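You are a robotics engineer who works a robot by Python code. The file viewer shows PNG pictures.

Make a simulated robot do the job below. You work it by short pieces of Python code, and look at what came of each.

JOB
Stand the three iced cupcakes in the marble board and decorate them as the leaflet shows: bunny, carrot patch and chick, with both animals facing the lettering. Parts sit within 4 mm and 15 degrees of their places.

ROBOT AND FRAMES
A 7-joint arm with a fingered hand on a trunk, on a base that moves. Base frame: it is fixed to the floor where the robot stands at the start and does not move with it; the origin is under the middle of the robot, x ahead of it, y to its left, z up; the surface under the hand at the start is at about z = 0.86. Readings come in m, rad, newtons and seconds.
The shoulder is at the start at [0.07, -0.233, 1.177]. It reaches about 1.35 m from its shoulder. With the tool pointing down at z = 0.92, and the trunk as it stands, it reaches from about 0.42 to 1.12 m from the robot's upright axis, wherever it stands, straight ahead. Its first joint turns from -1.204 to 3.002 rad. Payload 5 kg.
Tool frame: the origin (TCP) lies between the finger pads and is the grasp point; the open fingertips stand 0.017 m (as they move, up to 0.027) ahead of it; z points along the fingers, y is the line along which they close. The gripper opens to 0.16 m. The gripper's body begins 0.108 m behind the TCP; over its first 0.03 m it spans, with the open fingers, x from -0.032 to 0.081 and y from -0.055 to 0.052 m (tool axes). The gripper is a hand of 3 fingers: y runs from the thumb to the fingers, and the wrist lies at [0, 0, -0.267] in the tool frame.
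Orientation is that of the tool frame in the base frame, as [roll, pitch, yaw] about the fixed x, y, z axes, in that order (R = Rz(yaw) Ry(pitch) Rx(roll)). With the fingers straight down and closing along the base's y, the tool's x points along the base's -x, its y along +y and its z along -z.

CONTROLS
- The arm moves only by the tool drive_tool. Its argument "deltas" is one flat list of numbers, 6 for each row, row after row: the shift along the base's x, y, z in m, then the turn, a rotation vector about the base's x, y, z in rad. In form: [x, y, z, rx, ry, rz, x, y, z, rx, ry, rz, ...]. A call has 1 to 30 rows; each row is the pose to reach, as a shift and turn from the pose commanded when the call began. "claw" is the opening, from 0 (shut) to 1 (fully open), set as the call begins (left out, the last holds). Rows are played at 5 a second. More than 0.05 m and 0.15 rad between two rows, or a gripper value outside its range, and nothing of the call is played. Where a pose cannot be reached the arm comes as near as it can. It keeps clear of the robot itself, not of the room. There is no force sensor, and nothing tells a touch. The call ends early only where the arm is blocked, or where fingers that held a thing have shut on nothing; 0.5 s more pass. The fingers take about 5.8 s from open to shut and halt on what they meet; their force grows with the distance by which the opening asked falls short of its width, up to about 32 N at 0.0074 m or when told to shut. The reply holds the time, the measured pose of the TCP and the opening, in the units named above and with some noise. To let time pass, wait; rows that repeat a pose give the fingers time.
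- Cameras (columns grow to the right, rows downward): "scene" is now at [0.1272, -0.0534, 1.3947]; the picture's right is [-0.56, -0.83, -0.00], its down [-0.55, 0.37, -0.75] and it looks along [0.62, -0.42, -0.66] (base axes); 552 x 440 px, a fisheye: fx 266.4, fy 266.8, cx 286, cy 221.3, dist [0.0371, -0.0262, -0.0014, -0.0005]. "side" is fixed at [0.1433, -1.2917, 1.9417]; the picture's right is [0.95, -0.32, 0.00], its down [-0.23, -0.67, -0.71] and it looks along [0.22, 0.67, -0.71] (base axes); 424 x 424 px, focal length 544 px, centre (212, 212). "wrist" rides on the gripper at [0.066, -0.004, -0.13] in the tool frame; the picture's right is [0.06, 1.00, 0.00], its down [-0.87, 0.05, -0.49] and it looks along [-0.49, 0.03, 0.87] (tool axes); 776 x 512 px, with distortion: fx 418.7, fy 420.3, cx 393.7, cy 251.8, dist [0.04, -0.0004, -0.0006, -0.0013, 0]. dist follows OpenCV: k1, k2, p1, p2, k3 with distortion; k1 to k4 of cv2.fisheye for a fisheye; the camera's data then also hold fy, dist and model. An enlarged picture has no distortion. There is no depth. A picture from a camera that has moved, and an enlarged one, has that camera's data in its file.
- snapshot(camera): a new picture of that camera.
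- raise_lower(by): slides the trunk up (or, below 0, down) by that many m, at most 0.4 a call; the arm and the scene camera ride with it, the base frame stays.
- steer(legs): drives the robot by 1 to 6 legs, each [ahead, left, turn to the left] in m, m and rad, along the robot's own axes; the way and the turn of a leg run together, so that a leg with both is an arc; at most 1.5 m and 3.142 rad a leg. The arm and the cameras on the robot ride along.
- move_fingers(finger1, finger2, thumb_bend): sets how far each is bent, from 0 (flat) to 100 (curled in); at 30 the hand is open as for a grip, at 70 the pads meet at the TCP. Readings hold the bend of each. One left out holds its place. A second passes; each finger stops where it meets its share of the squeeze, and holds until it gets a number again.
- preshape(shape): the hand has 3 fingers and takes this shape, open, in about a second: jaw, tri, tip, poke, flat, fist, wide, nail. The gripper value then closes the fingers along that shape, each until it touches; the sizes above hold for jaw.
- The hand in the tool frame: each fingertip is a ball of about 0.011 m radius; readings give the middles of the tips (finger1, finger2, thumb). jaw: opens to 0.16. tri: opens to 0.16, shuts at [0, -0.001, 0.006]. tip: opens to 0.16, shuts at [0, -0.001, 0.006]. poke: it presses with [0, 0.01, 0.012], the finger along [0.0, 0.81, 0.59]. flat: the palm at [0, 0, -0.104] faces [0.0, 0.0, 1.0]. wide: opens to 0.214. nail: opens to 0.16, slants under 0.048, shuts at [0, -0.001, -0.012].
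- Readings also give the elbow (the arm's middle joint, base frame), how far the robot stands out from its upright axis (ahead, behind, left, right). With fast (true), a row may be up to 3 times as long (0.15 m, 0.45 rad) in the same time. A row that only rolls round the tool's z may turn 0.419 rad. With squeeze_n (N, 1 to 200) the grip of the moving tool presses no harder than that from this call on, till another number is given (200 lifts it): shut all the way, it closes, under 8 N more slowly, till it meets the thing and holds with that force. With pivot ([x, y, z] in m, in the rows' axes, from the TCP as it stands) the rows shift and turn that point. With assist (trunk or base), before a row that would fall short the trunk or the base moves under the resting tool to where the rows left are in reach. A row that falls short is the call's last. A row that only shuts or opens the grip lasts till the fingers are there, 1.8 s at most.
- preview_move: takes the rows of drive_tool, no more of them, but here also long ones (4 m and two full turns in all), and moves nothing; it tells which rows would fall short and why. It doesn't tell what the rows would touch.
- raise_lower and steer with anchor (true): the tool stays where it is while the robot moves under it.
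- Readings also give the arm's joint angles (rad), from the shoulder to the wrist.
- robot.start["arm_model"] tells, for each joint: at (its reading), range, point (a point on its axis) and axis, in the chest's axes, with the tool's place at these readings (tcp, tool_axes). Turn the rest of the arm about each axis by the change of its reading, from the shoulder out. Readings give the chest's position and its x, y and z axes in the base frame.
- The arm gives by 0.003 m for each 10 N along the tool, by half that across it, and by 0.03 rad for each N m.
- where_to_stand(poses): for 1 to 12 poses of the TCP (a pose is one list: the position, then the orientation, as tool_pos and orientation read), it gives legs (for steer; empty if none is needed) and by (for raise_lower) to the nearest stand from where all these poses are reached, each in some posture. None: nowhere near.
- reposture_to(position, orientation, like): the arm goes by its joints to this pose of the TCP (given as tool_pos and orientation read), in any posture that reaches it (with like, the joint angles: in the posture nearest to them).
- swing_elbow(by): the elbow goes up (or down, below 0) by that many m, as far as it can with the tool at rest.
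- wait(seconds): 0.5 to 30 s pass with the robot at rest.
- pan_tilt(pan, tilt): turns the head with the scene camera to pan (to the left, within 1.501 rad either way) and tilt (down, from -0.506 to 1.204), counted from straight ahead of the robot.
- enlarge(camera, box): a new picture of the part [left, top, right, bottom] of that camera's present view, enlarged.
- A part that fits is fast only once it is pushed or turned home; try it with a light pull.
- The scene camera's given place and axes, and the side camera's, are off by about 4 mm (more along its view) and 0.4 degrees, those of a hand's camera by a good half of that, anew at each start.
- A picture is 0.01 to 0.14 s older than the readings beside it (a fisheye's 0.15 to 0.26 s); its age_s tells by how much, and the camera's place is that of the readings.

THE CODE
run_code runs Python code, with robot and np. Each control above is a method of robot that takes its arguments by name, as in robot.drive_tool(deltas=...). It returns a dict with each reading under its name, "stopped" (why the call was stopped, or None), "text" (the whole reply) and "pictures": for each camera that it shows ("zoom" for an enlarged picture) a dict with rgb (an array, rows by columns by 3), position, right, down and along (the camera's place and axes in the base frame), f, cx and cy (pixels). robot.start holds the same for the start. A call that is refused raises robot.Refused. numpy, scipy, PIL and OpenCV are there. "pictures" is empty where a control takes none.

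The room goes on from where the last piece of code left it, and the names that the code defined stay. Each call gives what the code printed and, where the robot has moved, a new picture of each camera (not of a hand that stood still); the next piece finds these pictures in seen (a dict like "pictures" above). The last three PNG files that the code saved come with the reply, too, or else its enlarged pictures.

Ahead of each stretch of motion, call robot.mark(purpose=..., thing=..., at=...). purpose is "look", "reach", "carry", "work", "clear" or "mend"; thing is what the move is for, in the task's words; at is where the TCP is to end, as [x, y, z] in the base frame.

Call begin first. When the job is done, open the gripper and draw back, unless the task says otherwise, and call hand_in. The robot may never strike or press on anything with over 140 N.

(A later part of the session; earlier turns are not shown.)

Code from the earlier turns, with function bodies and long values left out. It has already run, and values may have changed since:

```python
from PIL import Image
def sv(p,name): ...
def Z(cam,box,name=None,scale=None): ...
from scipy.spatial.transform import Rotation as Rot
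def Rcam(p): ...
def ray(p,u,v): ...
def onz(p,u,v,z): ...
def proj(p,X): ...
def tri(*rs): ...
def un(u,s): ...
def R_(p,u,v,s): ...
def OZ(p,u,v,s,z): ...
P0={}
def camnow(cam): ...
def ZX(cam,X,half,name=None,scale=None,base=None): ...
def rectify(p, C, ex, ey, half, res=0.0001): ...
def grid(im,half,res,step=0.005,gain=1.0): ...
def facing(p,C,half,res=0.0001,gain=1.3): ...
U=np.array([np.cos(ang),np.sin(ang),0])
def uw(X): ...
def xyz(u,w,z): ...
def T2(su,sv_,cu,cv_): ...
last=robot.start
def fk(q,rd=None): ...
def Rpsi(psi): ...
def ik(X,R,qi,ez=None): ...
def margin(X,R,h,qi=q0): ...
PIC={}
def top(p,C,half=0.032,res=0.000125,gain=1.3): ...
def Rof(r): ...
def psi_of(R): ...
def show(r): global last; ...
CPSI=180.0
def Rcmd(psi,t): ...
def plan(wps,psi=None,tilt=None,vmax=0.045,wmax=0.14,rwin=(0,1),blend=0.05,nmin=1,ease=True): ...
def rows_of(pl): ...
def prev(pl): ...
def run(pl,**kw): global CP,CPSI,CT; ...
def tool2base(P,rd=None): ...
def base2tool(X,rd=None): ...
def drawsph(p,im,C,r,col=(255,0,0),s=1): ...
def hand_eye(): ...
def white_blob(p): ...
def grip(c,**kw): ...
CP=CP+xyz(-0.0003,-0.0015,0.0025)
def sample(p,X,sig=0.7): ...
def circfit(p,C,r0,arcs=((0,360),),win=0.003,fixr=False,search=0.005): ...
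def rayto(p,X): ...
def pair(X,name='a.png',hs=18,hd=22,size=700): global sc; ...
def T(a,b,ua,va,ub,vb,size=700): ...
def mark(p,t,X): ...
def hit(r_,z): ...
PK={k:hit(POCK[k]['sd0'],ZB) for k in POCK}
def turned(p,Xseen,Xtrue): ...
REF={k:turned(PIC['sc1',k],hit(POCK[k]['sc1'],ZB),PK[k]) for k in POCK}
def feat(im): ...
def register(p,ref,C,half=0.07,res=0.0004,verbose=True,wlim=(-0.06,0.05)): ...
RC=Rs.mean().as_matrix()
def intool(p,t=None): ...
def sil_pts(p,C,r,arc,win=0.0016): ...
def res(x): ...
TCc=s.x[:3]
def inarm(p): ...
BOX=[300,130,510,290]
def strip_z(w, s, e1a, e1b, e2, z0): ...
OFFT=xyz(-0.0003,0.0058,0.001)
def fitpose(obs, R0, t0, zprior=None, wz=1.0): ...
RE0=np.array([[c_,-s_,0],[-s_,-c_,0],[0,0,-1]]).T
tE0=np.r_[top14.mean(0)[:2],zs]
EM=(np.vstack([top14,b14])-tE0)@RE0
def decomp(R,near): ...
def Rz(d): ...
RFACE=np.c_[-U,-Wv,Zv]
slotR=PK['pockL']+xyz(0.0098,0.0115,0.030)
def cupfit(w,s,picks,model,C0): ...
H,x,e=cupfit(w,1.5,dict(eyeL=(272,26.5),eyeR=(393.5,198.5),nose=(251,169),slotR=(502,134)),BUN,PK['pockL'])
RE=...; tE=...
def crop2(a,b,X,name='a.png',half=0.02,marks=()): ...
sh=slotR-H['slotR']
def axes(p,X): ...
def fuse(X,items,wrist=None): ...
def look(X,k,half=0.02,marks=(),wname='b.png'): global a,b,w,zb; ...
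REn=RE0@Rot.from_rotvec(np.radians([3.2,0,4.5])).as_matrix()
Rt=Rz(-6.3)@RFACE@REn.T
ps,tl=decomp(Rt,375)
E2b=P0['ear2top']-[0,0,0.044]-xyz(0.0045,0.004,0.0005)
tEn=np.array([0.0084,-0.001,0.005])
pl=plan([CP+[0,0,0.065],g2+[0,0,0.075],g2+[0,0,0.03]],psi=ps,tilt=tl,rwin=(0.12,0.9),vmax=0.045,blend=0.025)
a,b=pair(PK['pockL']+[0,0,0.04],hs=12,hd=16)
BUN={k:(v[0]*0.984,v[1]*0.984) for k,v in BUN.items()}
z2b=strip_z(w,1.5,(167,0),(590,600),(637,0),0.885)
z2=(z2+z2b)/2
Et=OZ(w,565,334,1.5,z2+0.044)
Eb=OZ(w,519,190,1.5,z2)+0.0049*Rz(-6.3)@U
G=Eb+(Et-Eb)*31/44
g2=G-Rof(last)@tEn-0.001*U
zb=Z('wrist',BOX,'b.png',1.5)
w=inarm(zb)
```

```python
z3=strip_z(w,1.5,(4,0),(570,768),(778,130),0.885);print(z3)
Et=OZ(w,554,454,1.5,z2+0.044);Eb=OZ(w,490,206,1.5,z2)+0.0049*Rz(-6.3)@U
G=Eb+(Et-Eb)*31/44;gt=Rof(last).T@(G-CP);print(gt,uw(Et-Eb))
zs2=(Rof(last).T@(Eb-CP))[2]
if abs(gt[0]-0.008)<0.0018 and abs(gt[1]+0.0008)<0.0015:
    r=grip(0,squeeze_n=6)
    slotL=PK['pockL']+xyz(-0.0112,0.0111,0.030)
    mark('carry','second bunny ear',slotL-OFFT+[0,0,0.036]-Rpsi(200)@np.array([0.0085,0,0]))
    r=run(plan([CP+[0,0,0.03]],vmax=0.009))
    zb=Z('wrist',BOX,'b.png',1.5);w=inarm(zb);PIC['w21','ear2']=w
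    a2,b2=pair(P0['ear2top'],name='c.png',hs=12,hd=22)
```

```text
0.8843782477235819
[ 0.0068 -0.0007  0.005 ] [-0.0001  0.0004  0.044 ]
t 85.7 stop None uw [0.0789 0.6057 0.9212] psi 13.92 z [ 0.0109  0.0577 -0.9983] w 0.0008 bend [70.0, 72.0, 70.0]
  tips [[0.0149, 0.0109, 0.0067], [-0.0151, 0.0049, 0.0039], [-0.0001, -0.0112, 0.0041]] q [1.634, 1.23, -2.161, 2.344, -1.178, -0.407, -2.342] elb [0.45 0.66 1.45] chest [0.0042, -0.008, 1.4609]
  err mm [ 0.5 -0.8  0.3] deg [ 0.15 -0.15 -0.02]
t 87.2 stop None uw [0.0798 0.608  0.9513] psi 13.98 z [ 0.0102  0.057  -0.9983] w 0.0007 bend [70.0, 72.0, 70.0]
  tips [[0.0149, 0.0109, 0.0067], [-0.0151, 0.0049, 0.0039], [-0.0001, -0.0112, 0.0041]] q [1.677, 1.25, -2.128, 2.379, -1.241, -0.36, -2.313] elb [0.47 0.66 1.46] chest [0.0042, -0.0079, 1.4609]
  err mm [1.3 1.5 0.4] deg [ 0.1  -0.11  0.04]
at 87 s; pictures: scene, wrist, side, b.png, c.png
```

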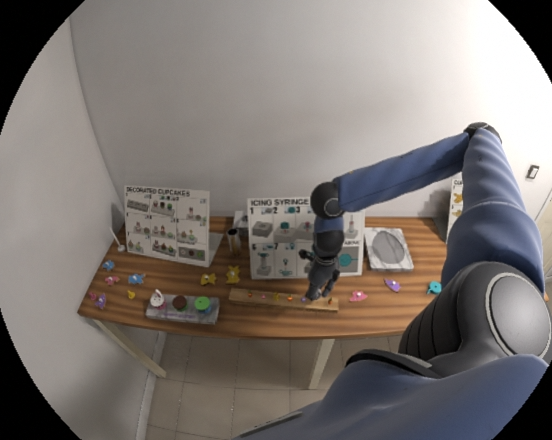

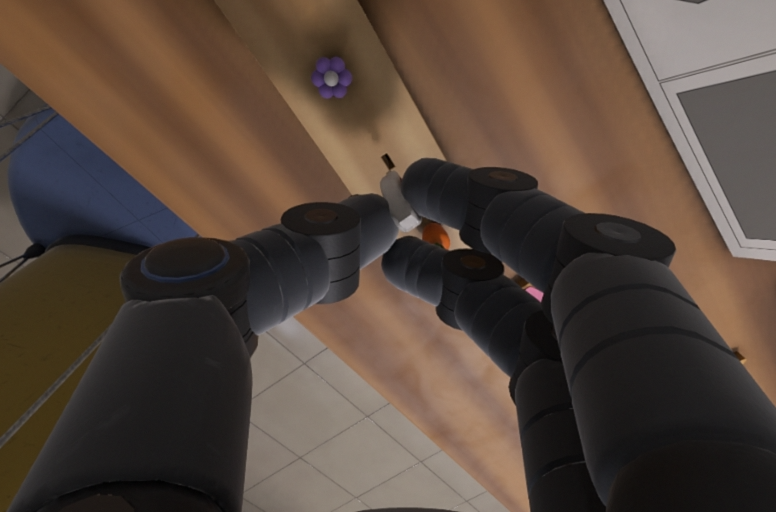

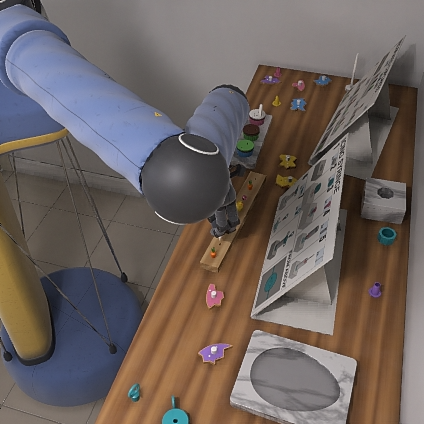

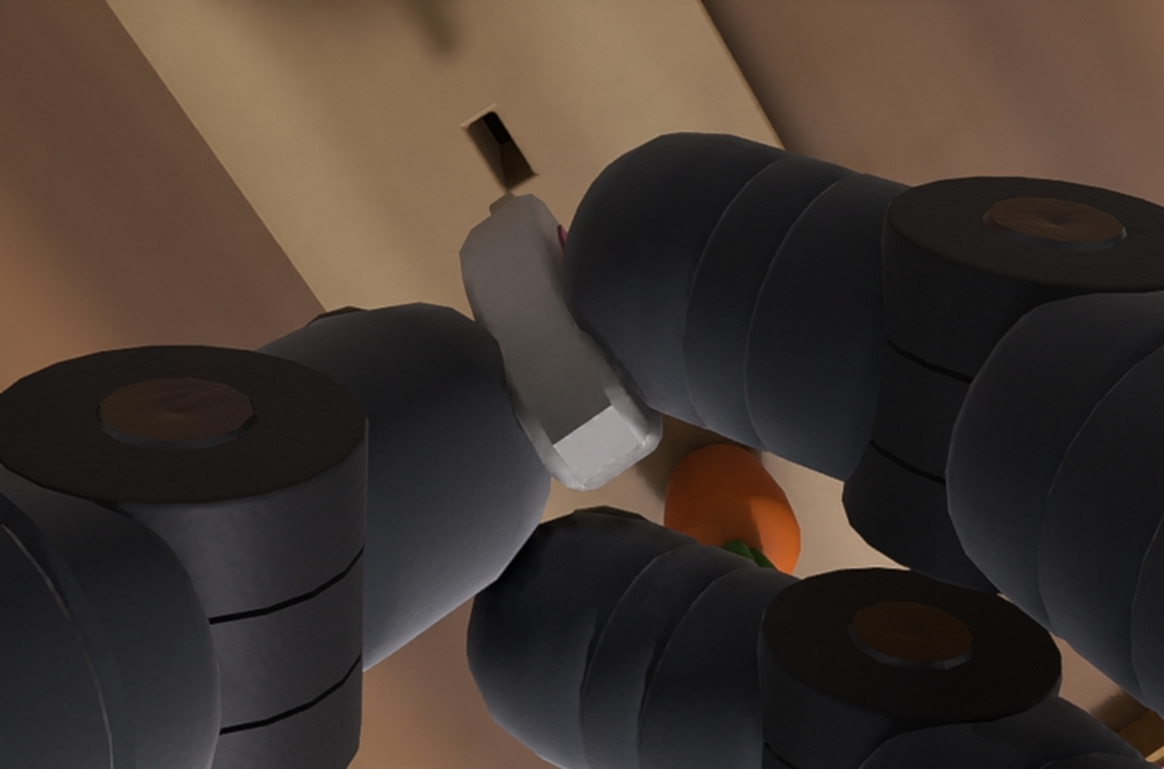

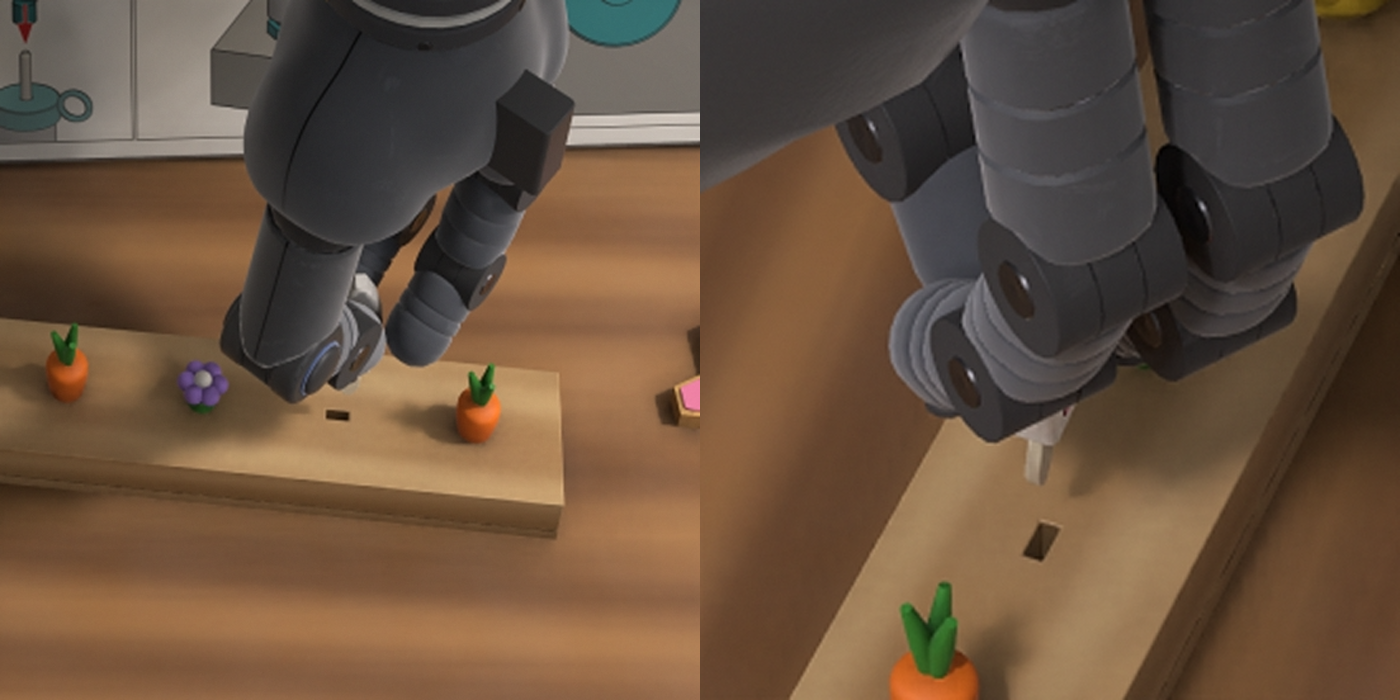

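```python
# bias of the wrist-only estimate, from the first ear's insertion
w18=PIC['w18','ear1'];R18=Rcam(w18)@RC.T;C18=w18['position']-R18@TCc
H18,x,e=cupfit(w18,1.5,dict(eyeL=(301,102),eyeR=(419,270.5),nose=(277,242),slotL=(400,20)),BUN,PK['pockL'])
print('ear1 aligned: tip-slot',uw(C18+R18@(tE-0.013*RE[:,2])-H18['slotR'])*1000,e)
o,d=R_(intool(w18,TCc),503,191,1.5);oe,de=RE.T@(o-tE),RE.T@d;TABP=oe+de*(-0.0105-oe[2])/de[2];print('tab point',TABP*1000)
EM2=np.vstack([EM[:2],EM[4],TABP])
RE2,tE2,e=fitpose([(intool(w,TCc),m,u,v,1.5) for m,(u,v) in zip(EM2,[(552,445),(611,404),(500,213),(499,199)])],RE0,np.r_[tE0[:2],zs2],zs2)
print(tE2,e,np.degrees(Rot.from_matrix(RE0.T@RE2).as_rotvec()))
Rt=Rz(0.8)@Rz(180)@RFACE@RE2.T;ps,tl=decomp(Rt,200);print(ps,np.degrees(uw(tl)))
hov=slotL-xyz(0.0005,0.0058,0.001)+xyz(-0.003,0,0.021)-Rt@tE2
pl=plan([CP+[0,0,0.075],xyz(-0.2,0.63,1.04),hov+[0,0,0.075],hov],psi=ps,tilt=tl,rwin=(0.02,0.9),vmax=0.045,wmax=0.148,blend=0.025);prev(pl)
```

```text
ear1 aligned: tip-slot [-1.4323  0.3881  1.9699] 0.06473744463388748
tab point [  2.8019   0.7237 -10.5   ]
[ 0.0056 -0.0011  0.0359] 0.12897087832803633 [ 6.159  -0.0011  4.7194]
200.77606747297625 [-6.1549  0.169   0.    ]
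27 rows; every row is in reach
fingertips at the last pose, as now bent (base frame): [[0.757, 0.076, 0.965], [0.787, 0.081, 0.965], [0.779, 0.061, 0.964]]
at 87 s; pictures: scene, wrist, side
```

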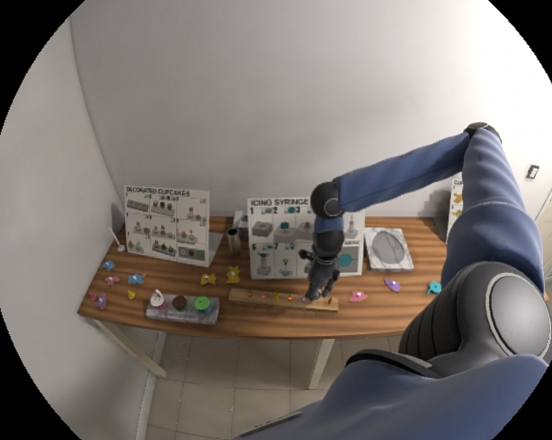

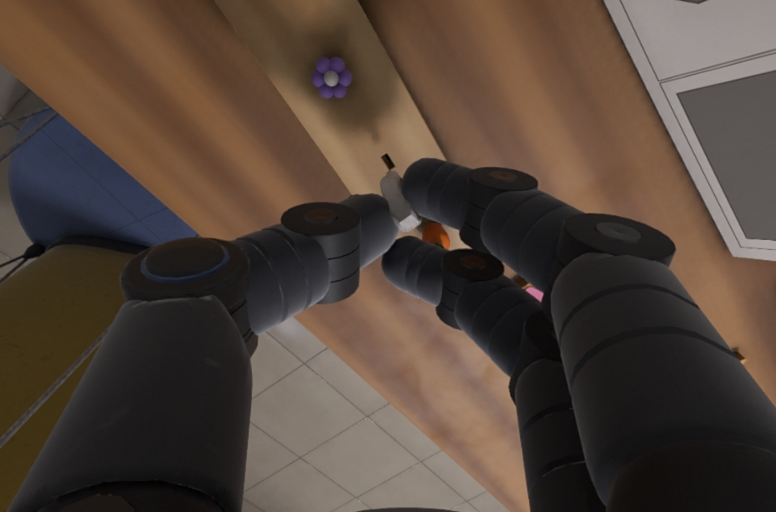

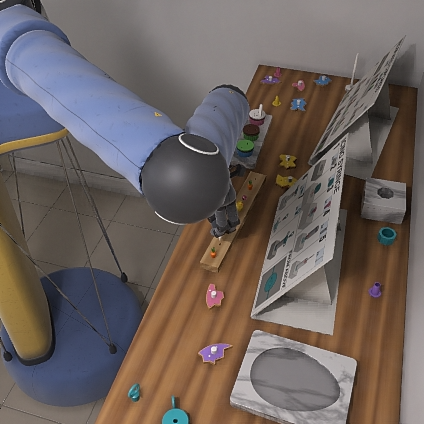

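```python
EM3=np.array([[1.75,2.36,44],[1.75,-2.36,44],[5.4,0,0],[3.4,0,-10.5]])/1000
RE2,tE2,e=fitpose([(intool(w,TCc),m,u,v,1.5) for m,(u,v) in zip(EM3,[(552,445),(611,404),(500,213),(499,199)])],RE0,np.r_[tE0[:2],zs2],zs2)
print(tE2,e,np.degrees(Rot.from_matrix(RE0.T@RE2).as_rotvec()))
Rt=Rz(1.2)@Rz(180)@RFACE@RE2.T;ps,tl=decomp(Rt,200);print(ps,np.degrees(uw(tl)))
hov=slotL-xyz(0.0005,0.0058,0.001)+xyz(-0.002,0,0.021)-Rt@tE2
pl=plan([CP+[0,0,0.075],xyz(-0.2,0.63,1.04),hov+[0,0,0.075],hov],psi=ps,tilt=tl,rwin=(0.02,0.88),vmax=0.045,wmax=0.148,blend=0.025)
r=run(pl)
BOXW=[290,105,510,280]
def look(X,k,half=0.02,marks=(),wname='b.png',box=None):
    global a,b,zb,w
    zb=Z('wrist',box or BOXW);w=inarm(zb)
    g=min(2.0,200/np.percentile(zb['rgb'],98))
    Image.fromarray(np.clip(zb['rgb']*g,0,255).astype(np.uint8)).resize((1164,769),Image.LANCZOS).save(wname)
    a,b=pair(X+[0,0,0.01],name=None,hs=12,hd=14)
    if k: a=register(a,REF[k],PK[k])
    crop2(a,b,X,half=half,marks=marks)
look(slotL,'pockL',0.035,[H[k]+sh for k in H])
```

```text
[ 0.0049 -0.0012  0.0359] 0.17177004612765998 [6.7894 0.5595 6.4269]
199.46554117746416 [-6.8013 -0.32    0.    ]
t 93.1 stop None uw [-0.4993  0.5965  0.9691] psi 199.80 z [ 0.0066 -0.1244 -0.9922] w 0.0007 bend [70.0, 72.0, 70.0]
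  tips [[0.0149, 0.0109, 0.0067], [-0.0151, 0.0049, 0.0039], [-0.0001, -0.0112, 0.0041]] q [1.62, 0.202, -1.937, 1.48, -1.189, 0.192, 0.944] elb [-0.1   0.69  1.48] chest [0.0085, -0.0022, 1.4604]
  err mm [-0.8 -0.6  0.7] deg [-0.34 -0.04  0.12]
  reg n 50 shift [-2.09  1.21] mad [0.04 0.04]
at 93 s; pictures: scene, wrist, side, b.png, a.png
```

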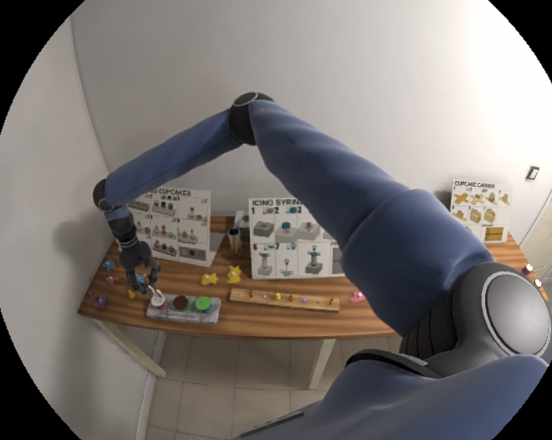

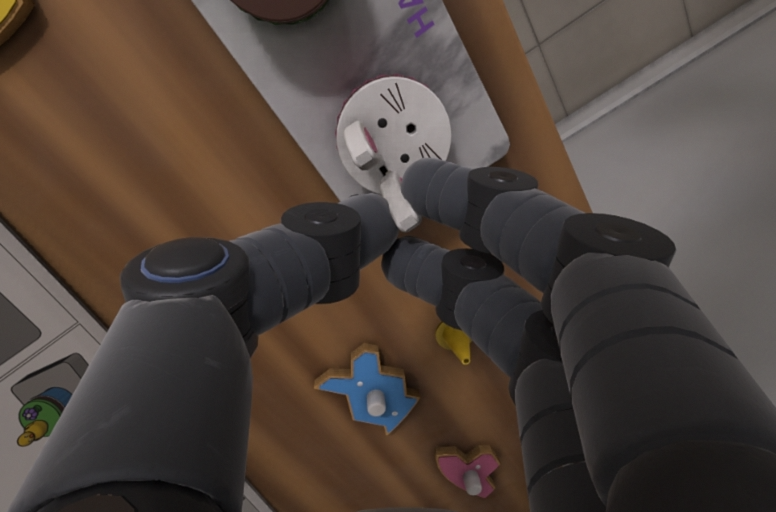

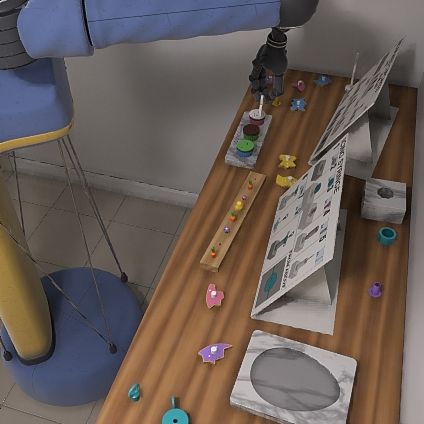

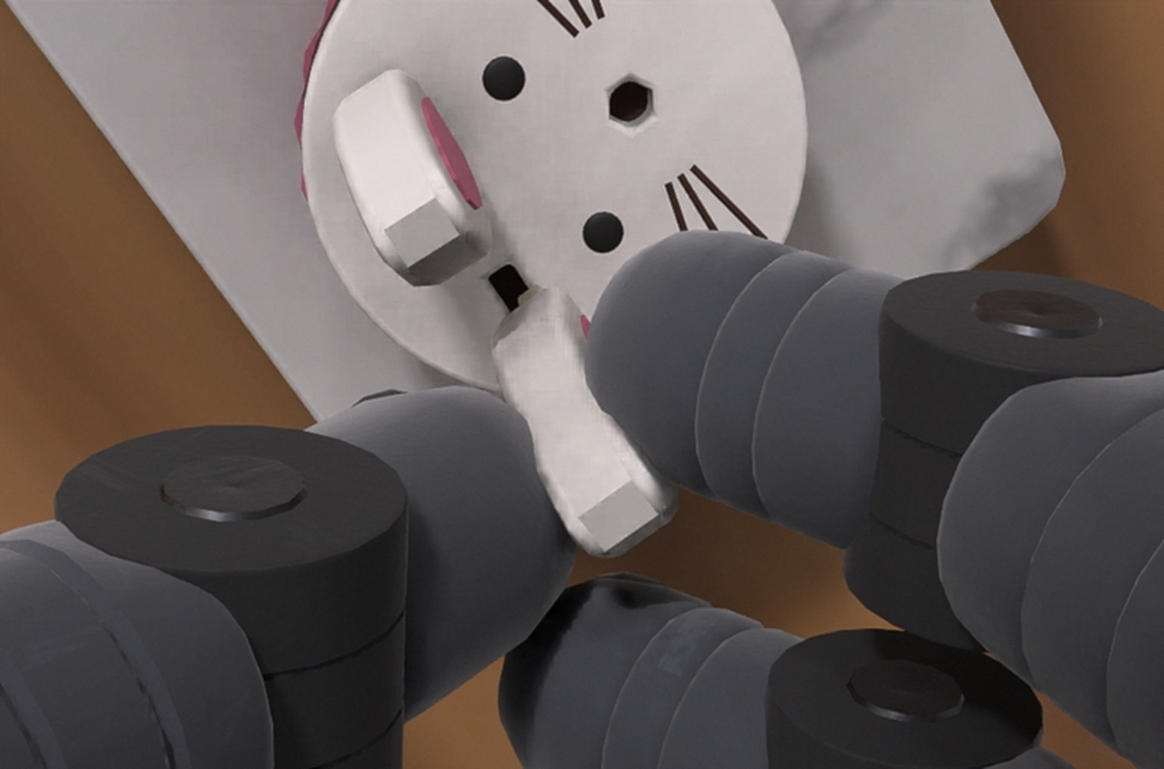

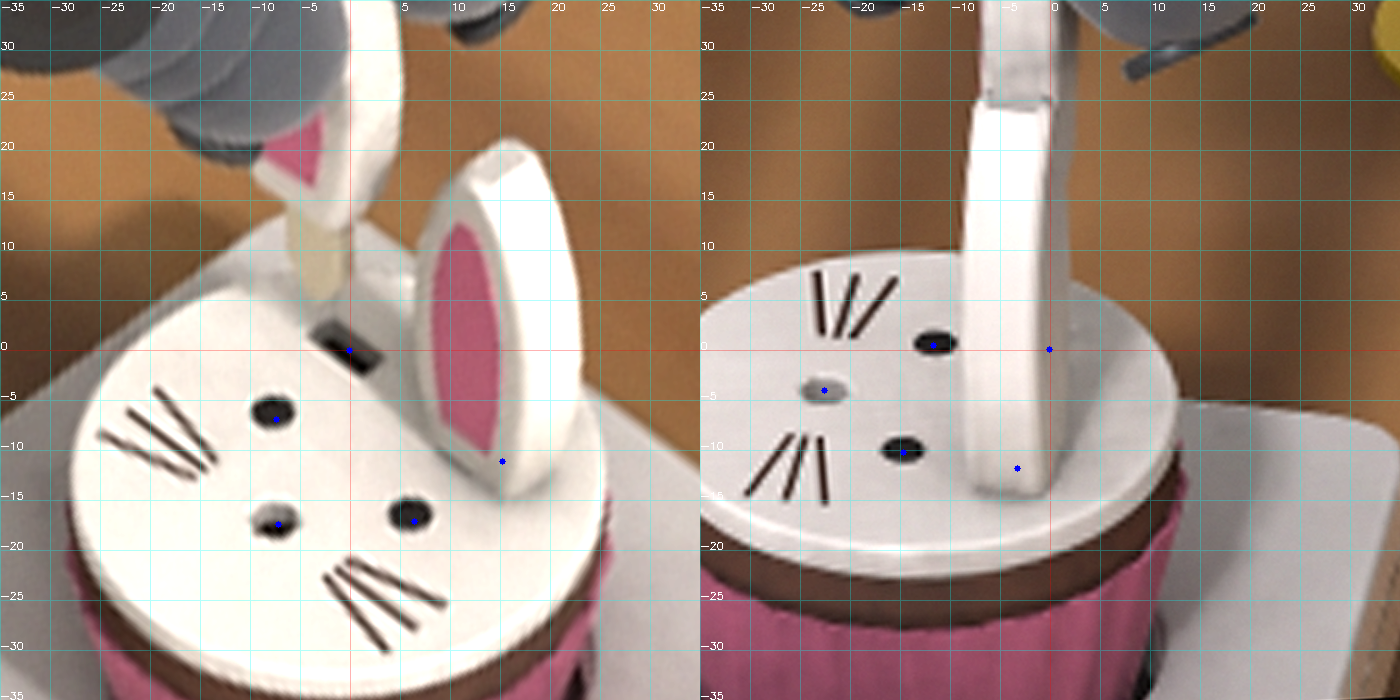

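```python
H2,x,e=cupfit(w,1.5,dict(eyeR=(503.5,78),eyeL=(603,232),nose=(631,103)),BUN,PK['pockL']);print(uw(x[:3]),x[3],e,'OFFT',uw(slotL-H2['slotL']))
RE2,tE2,e=fitpose([(intool(w,TCc),m,u,v,1.5) for m,(u,v) in zip(EM3,[(577,517),(632,481),(529,303),(525,290)])],RE0,np.r_[tE0[:2],zs2],zs2);print(tE2,e)
Rw=Rof(last)@RE2;base=CP+Rof(last)@tE2;tip=base-0.013*Rw[:,2]
print('axis',np.degrees(uw(Rw[:,2]))[:2],'yaw',np.degrees(np.arcsin(uw(Rw[:,0])[1])),'tip-slot',uw(tip-H2['slotL'])*1000)
print('ear1 top',uw(OZ(w,422,232,1.5,x[2]+0.044)-H2['slotR']))
off=fuse(slotL,[(a,(-3.5,5.8),(0.8,0.6)),(b,(-1.5,0.0),(0.5,0))],(w,H2['slotL'],tip-H2['slotL'],1))
tgt=CP-off+[0,0,0.002]
r=run(plan([tgt+[0,0,0.001],tgt],vmax=0.003,blend=0.001))
look(slotL,'pockL',0.025,[H[k]+sh for k in H])
```

```text
[-0.4819  0.5816  0.9146] 0.86268280320652 0.035358139678705325 OFFT [ 0.0013  0.0039 -0.0016]
[ 0.0048 -0.0015  0.0359] 0.2546824054050497
axis [-0.4222  0.1041] yaw -1.3955520499817373 tip-slot [-0.8834 -1.8665  5.3855]
ear1 top [-0.     -0.0002  0.044 ]
  offset [-0.7295 -2.3758  9.0705] res [ 1.04 -0.49 -0.36  0.   -0.45  0.71]
t 94.2 stop None uw [-0.4974  0.6005  0.9633] psi 199.80 z [ 0.0045 -0.1204 -0.9927] w 0.0007 bend [70.0, 72.0, 70.0]
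  tips [[0.0149, 0.0109, 0.0067], [-0.0151, 0.0049, 0.0039], [-0.0001, -0.0112, 0.0041]] q [1.613, 0.206, -1.941, 1.473, -1.183, 0.187, 0.935] elb [-0.1   0.69  1.47] chest [0.0083, -0.0023, 1.4604]
  err mm [0.3 1.1 2. ] deg [-0.12  0.08  0.13]
  reg n 51 shift [-2.06  1.19] mad [0.04 0.03]
at 94 s; pictures: scene, wrist, side, b.png, a.png
```

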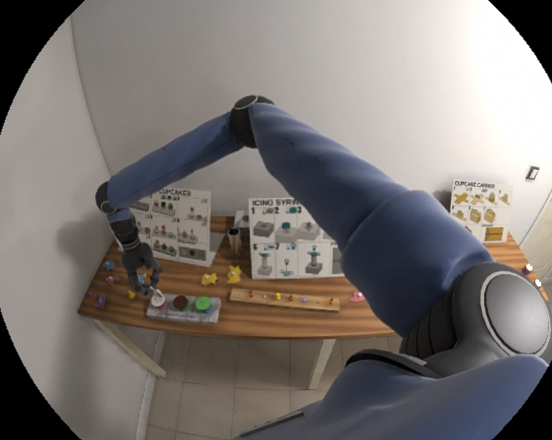

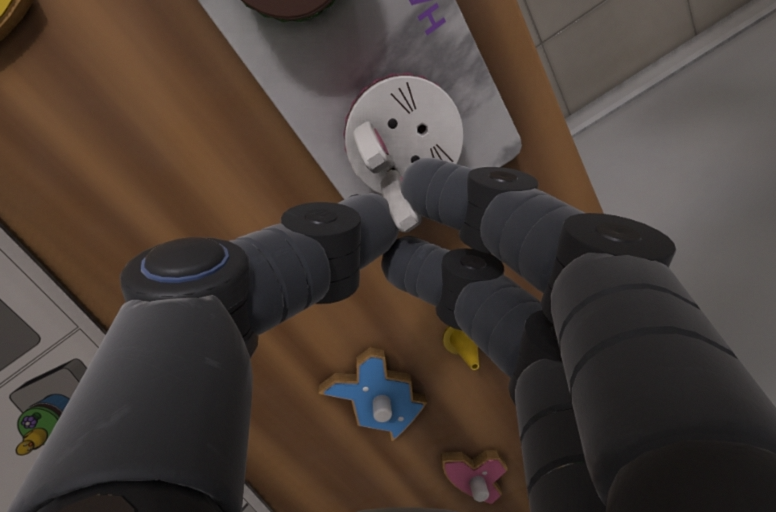

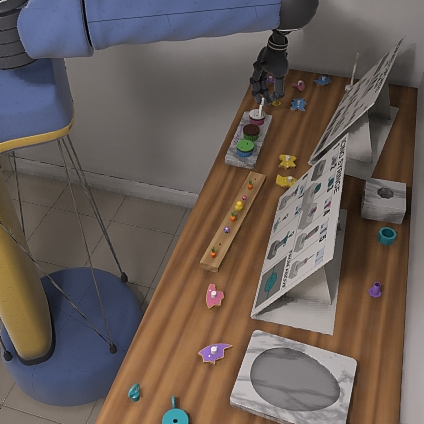

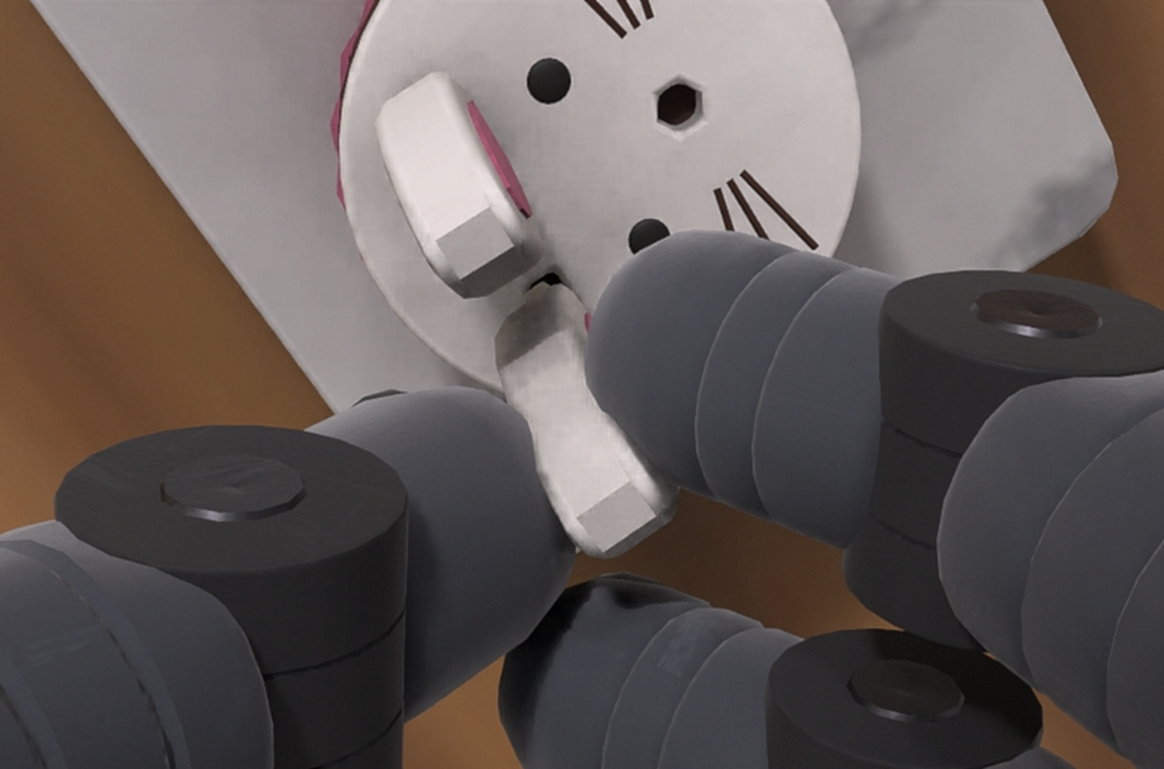

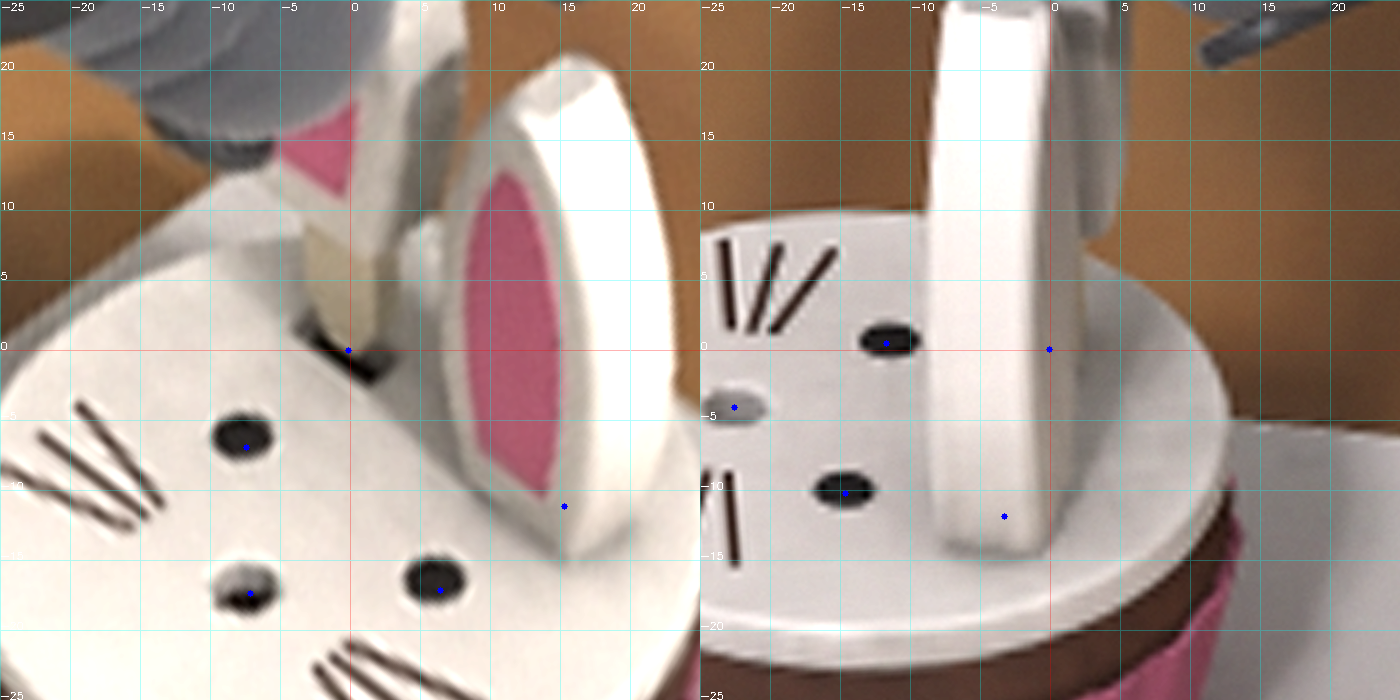

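```python
H2,x,e=cupfit(w,1.5,dict(eyeR=(549,80.5),eyeL=(649.5,239),nose=(680,107)),BUN,PK['pockL'])
RE2,tE2,e=fitpose([(intool(w,TCc),m,u,v,1.5) for m,(u,v) in zip(EM3,[(576,517),(631,482),(536,299),(538,286)])],RE0,np.r_[tE0[:2],zs2],zs2);print(tE2,e)
Rw=Rof(last)@RE2;base=CP+Rof(last)@tE2;tip=base-0.013*Rw[:,2];G=base+0.031*Rw[:,2]
print('axis',np.degrees(uw(Rw[:,2]))[:2],'yaw',np.degrees(np.arcsin(uw(Rw[:,0])[1])),x[3],'tip-slot',uw(tip-H2['slotL'])*1000,'pinch',uw(G-H2['slotL'])*1000)
d=-(G-H2['slotL'])*0.8;d[2]=0
dz=(base-H2['slotL'])[2]+0.001
mark('work','second bunny ear',CP+d-[0,0,dz])
r=run(plan([CP+d-[0,0,0.002],CP+d-[0,0,dz]],psi=CPSI+1,rwin=(0,0.3),vmax=0.004,blend=0.001))
look(slotL,'pockL',0.025,[H[k]+sh for k in H])
```

```text
[ 0.0053 -0.0006  0.0359] 0.07057464264905518
axis [0.0152 1.2944] yaw 0.21044976864891723 0.7499622109823559 tip-slot [ 0.4568  0.3911 -0.6355] pinch [ 0.4685  1.3852 43.3533]
t 95.9 stop None uw [-0.4982  0.5971  0.9496] psi 200.66 z [ 0.0083 -0.1193 -0.9928] w 0.0008 bend [70.0, 72.0, 70.0]
  tips [[0.0149, 0.0109, 0.0067], [-0.0151, 0.0049, 0.0039], [-0.0001, -0.0112, 0.0041]] q [1.597, 0.199, -1.948, 1.464, -1.175, 0.176, 0.918] elb [-0.1   0.69  1.46] chest [0.0082, -0.0023, 1.4604]
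  err mm [-0.1 -1.3  1.6] deg [-0.05 -0.15  0.  ]
  reg n 49 shift [-1.99  1.19] mad [0.05 0.02]
at 96 s; pictures: scene, wrist, side, b.png, a.png
```

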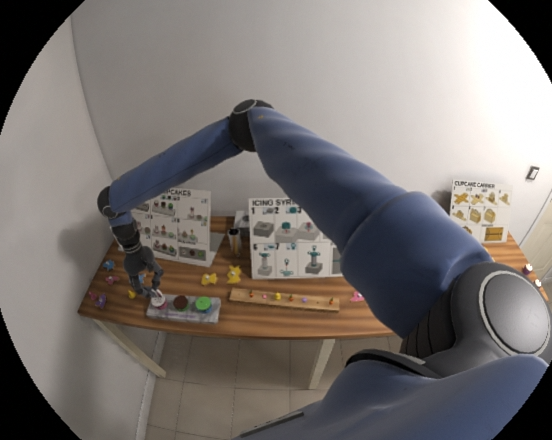

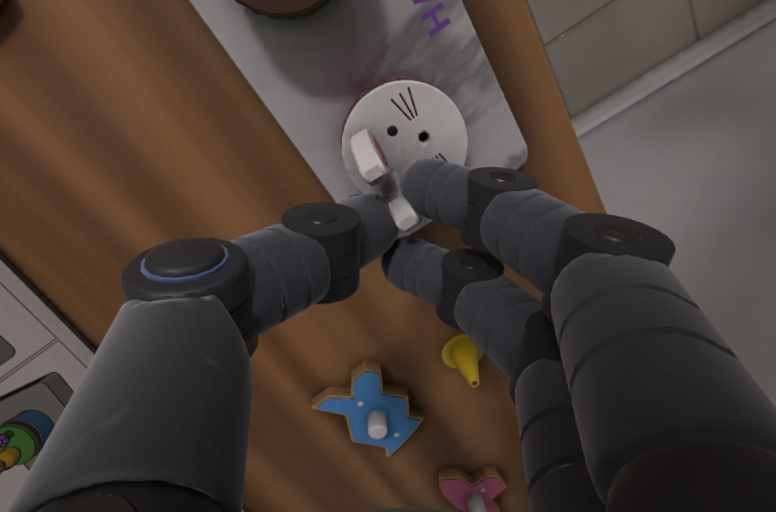

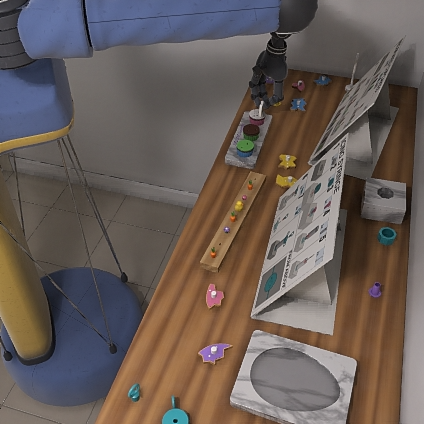

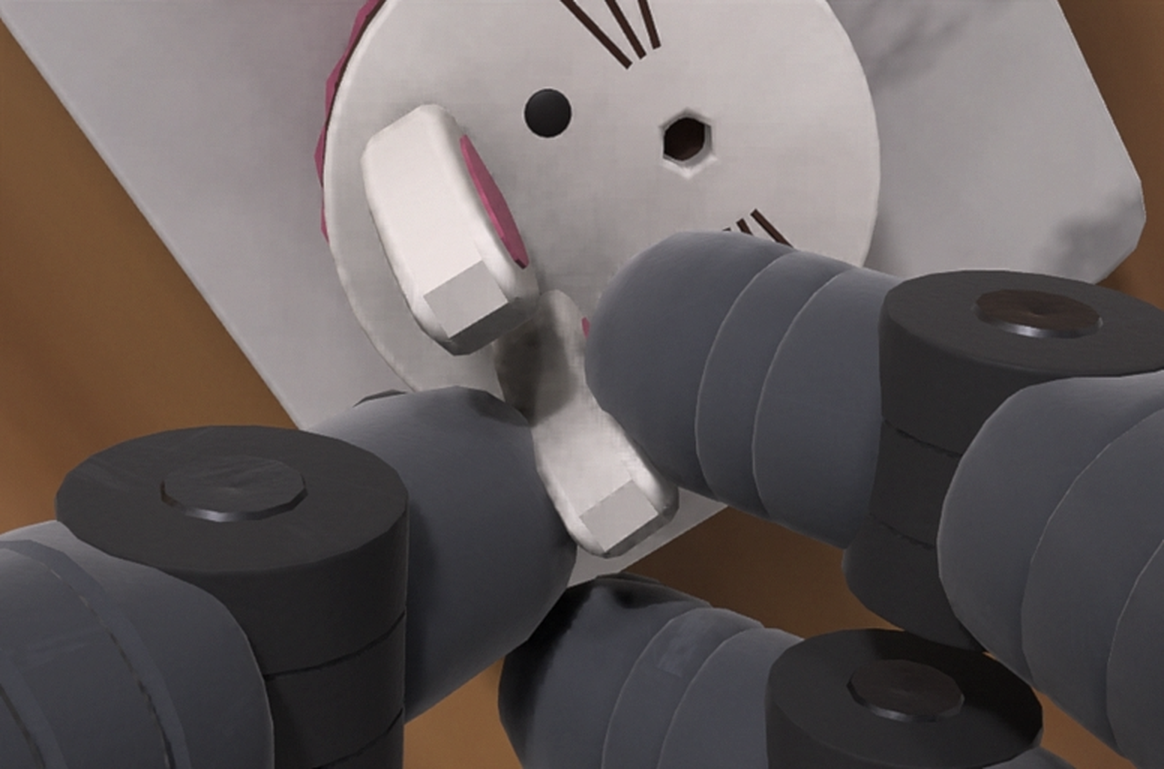

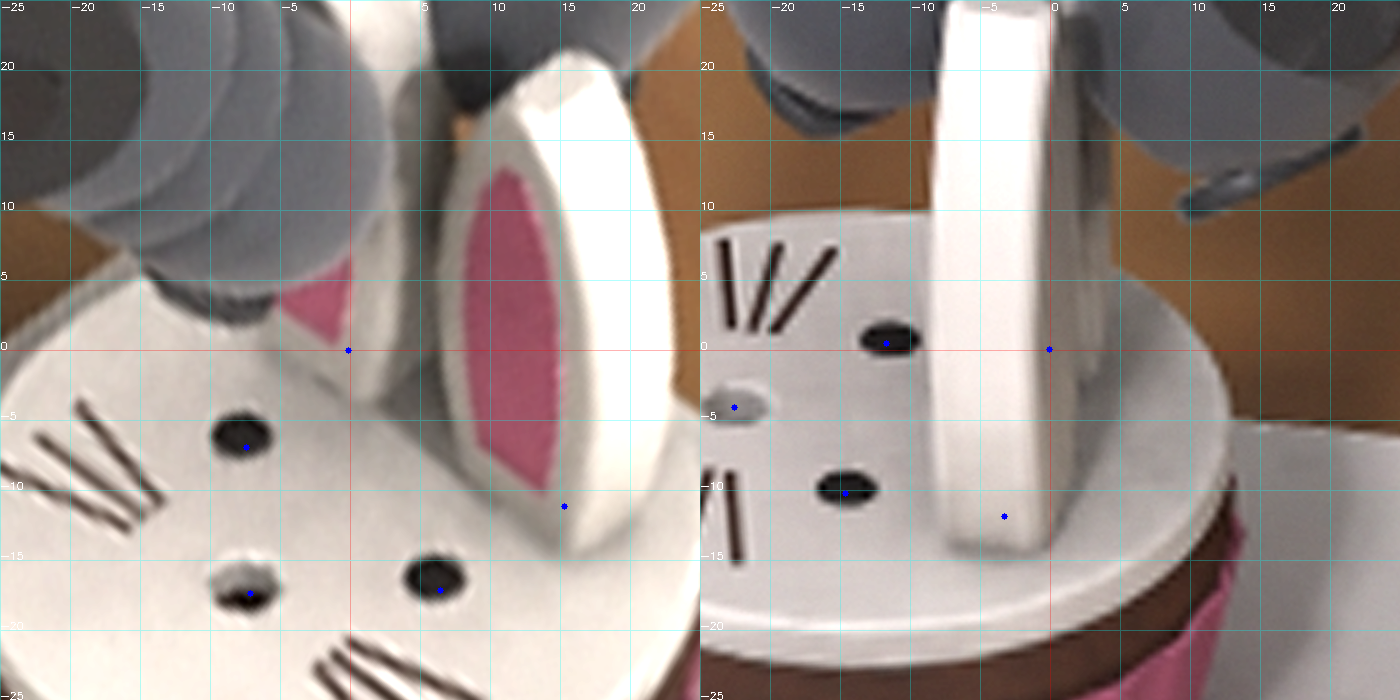

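```python
mark('clear','second bunny ear',CP+[0,0,0.045])
r=grip(0.10)
N0=P0['nose']-xyz(0.0013,0.0053,0);N0[2]=0.884
PIN2=np.array([-0.008,0.0,0]);PIN1=np.array([0.0082,0.0,0])
g=N0+[0,0,0.0195]-Rpsi(204)@PIN2
mark('reach','bunny nose',g)
pl=plan([CP+[0,0,0.06],g+[0,0,0.095],g+[0,0,0.028]],psi=204,tilt=[0,0,0],rwin=(0.15,0.8),vmax=0.045,blend=0.025);prev(pl)
r=run(pl)
look(P0['nose']+[0,0,0.02],None,0.045)
_=pair(PK['pockL']+[0,0,0.04],name='c.png',hs=12,hd=16)
```

```text
t 97.3 stop None uw [-0.4983  0.597   0.9493] psi 200.66 z [ 0.0083 -0.1193 -0.9928] w 0.0156 bend [66.0, 66.0, 66.0]
  tips [[0.0155, 0.0185, 0.0066], [-0.0148, 0.0184, 0.0054], [-0.0006, -0.0187, 0.0048]] q [1.597, 0.199, -1.948, 1.464, -1.175, 0.176, 0.918] elb [-0.1   0.69  1.46] chest [0.0083, -0.0023, 1.4604]
  err mm [-0.2 -1.3  1.3] deg [-0.05 -0.15  0.  ]
15 rows; every row is in reach
fingertips at the last pose, as now bent (base frame): [[0.551, -0.262, 0.926], [0.578, -0.25, 0.926], [0.579, -0.29, 0.928]]
t 100.7 stop None uw [-0.1013  0.6258  0.9314] psi 203.70 z [ 0.002  -0.0043 -1.    ] w 0.0159 bend [66.0, 66.0, 66.0]
  tips [[0.0149, 0.0197, 0.0053], [-0.0148, 0.0184, 0.0054], [-0.0006, -0.0187, 0.0048]] q [1.646, 0.86, -2.098, 2.159, -1.148, -0.215, 0.826] elb [0.26 0.74 1.47] chest [0.0045, -0.0057, 1.4643]
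  err mm [ 0.5  0.9 -0.1] deg [-0.25 -0.12 -0.3 ]
at 101 s; pictures: scene, wrist, side, b.png, a.png, c.png
```

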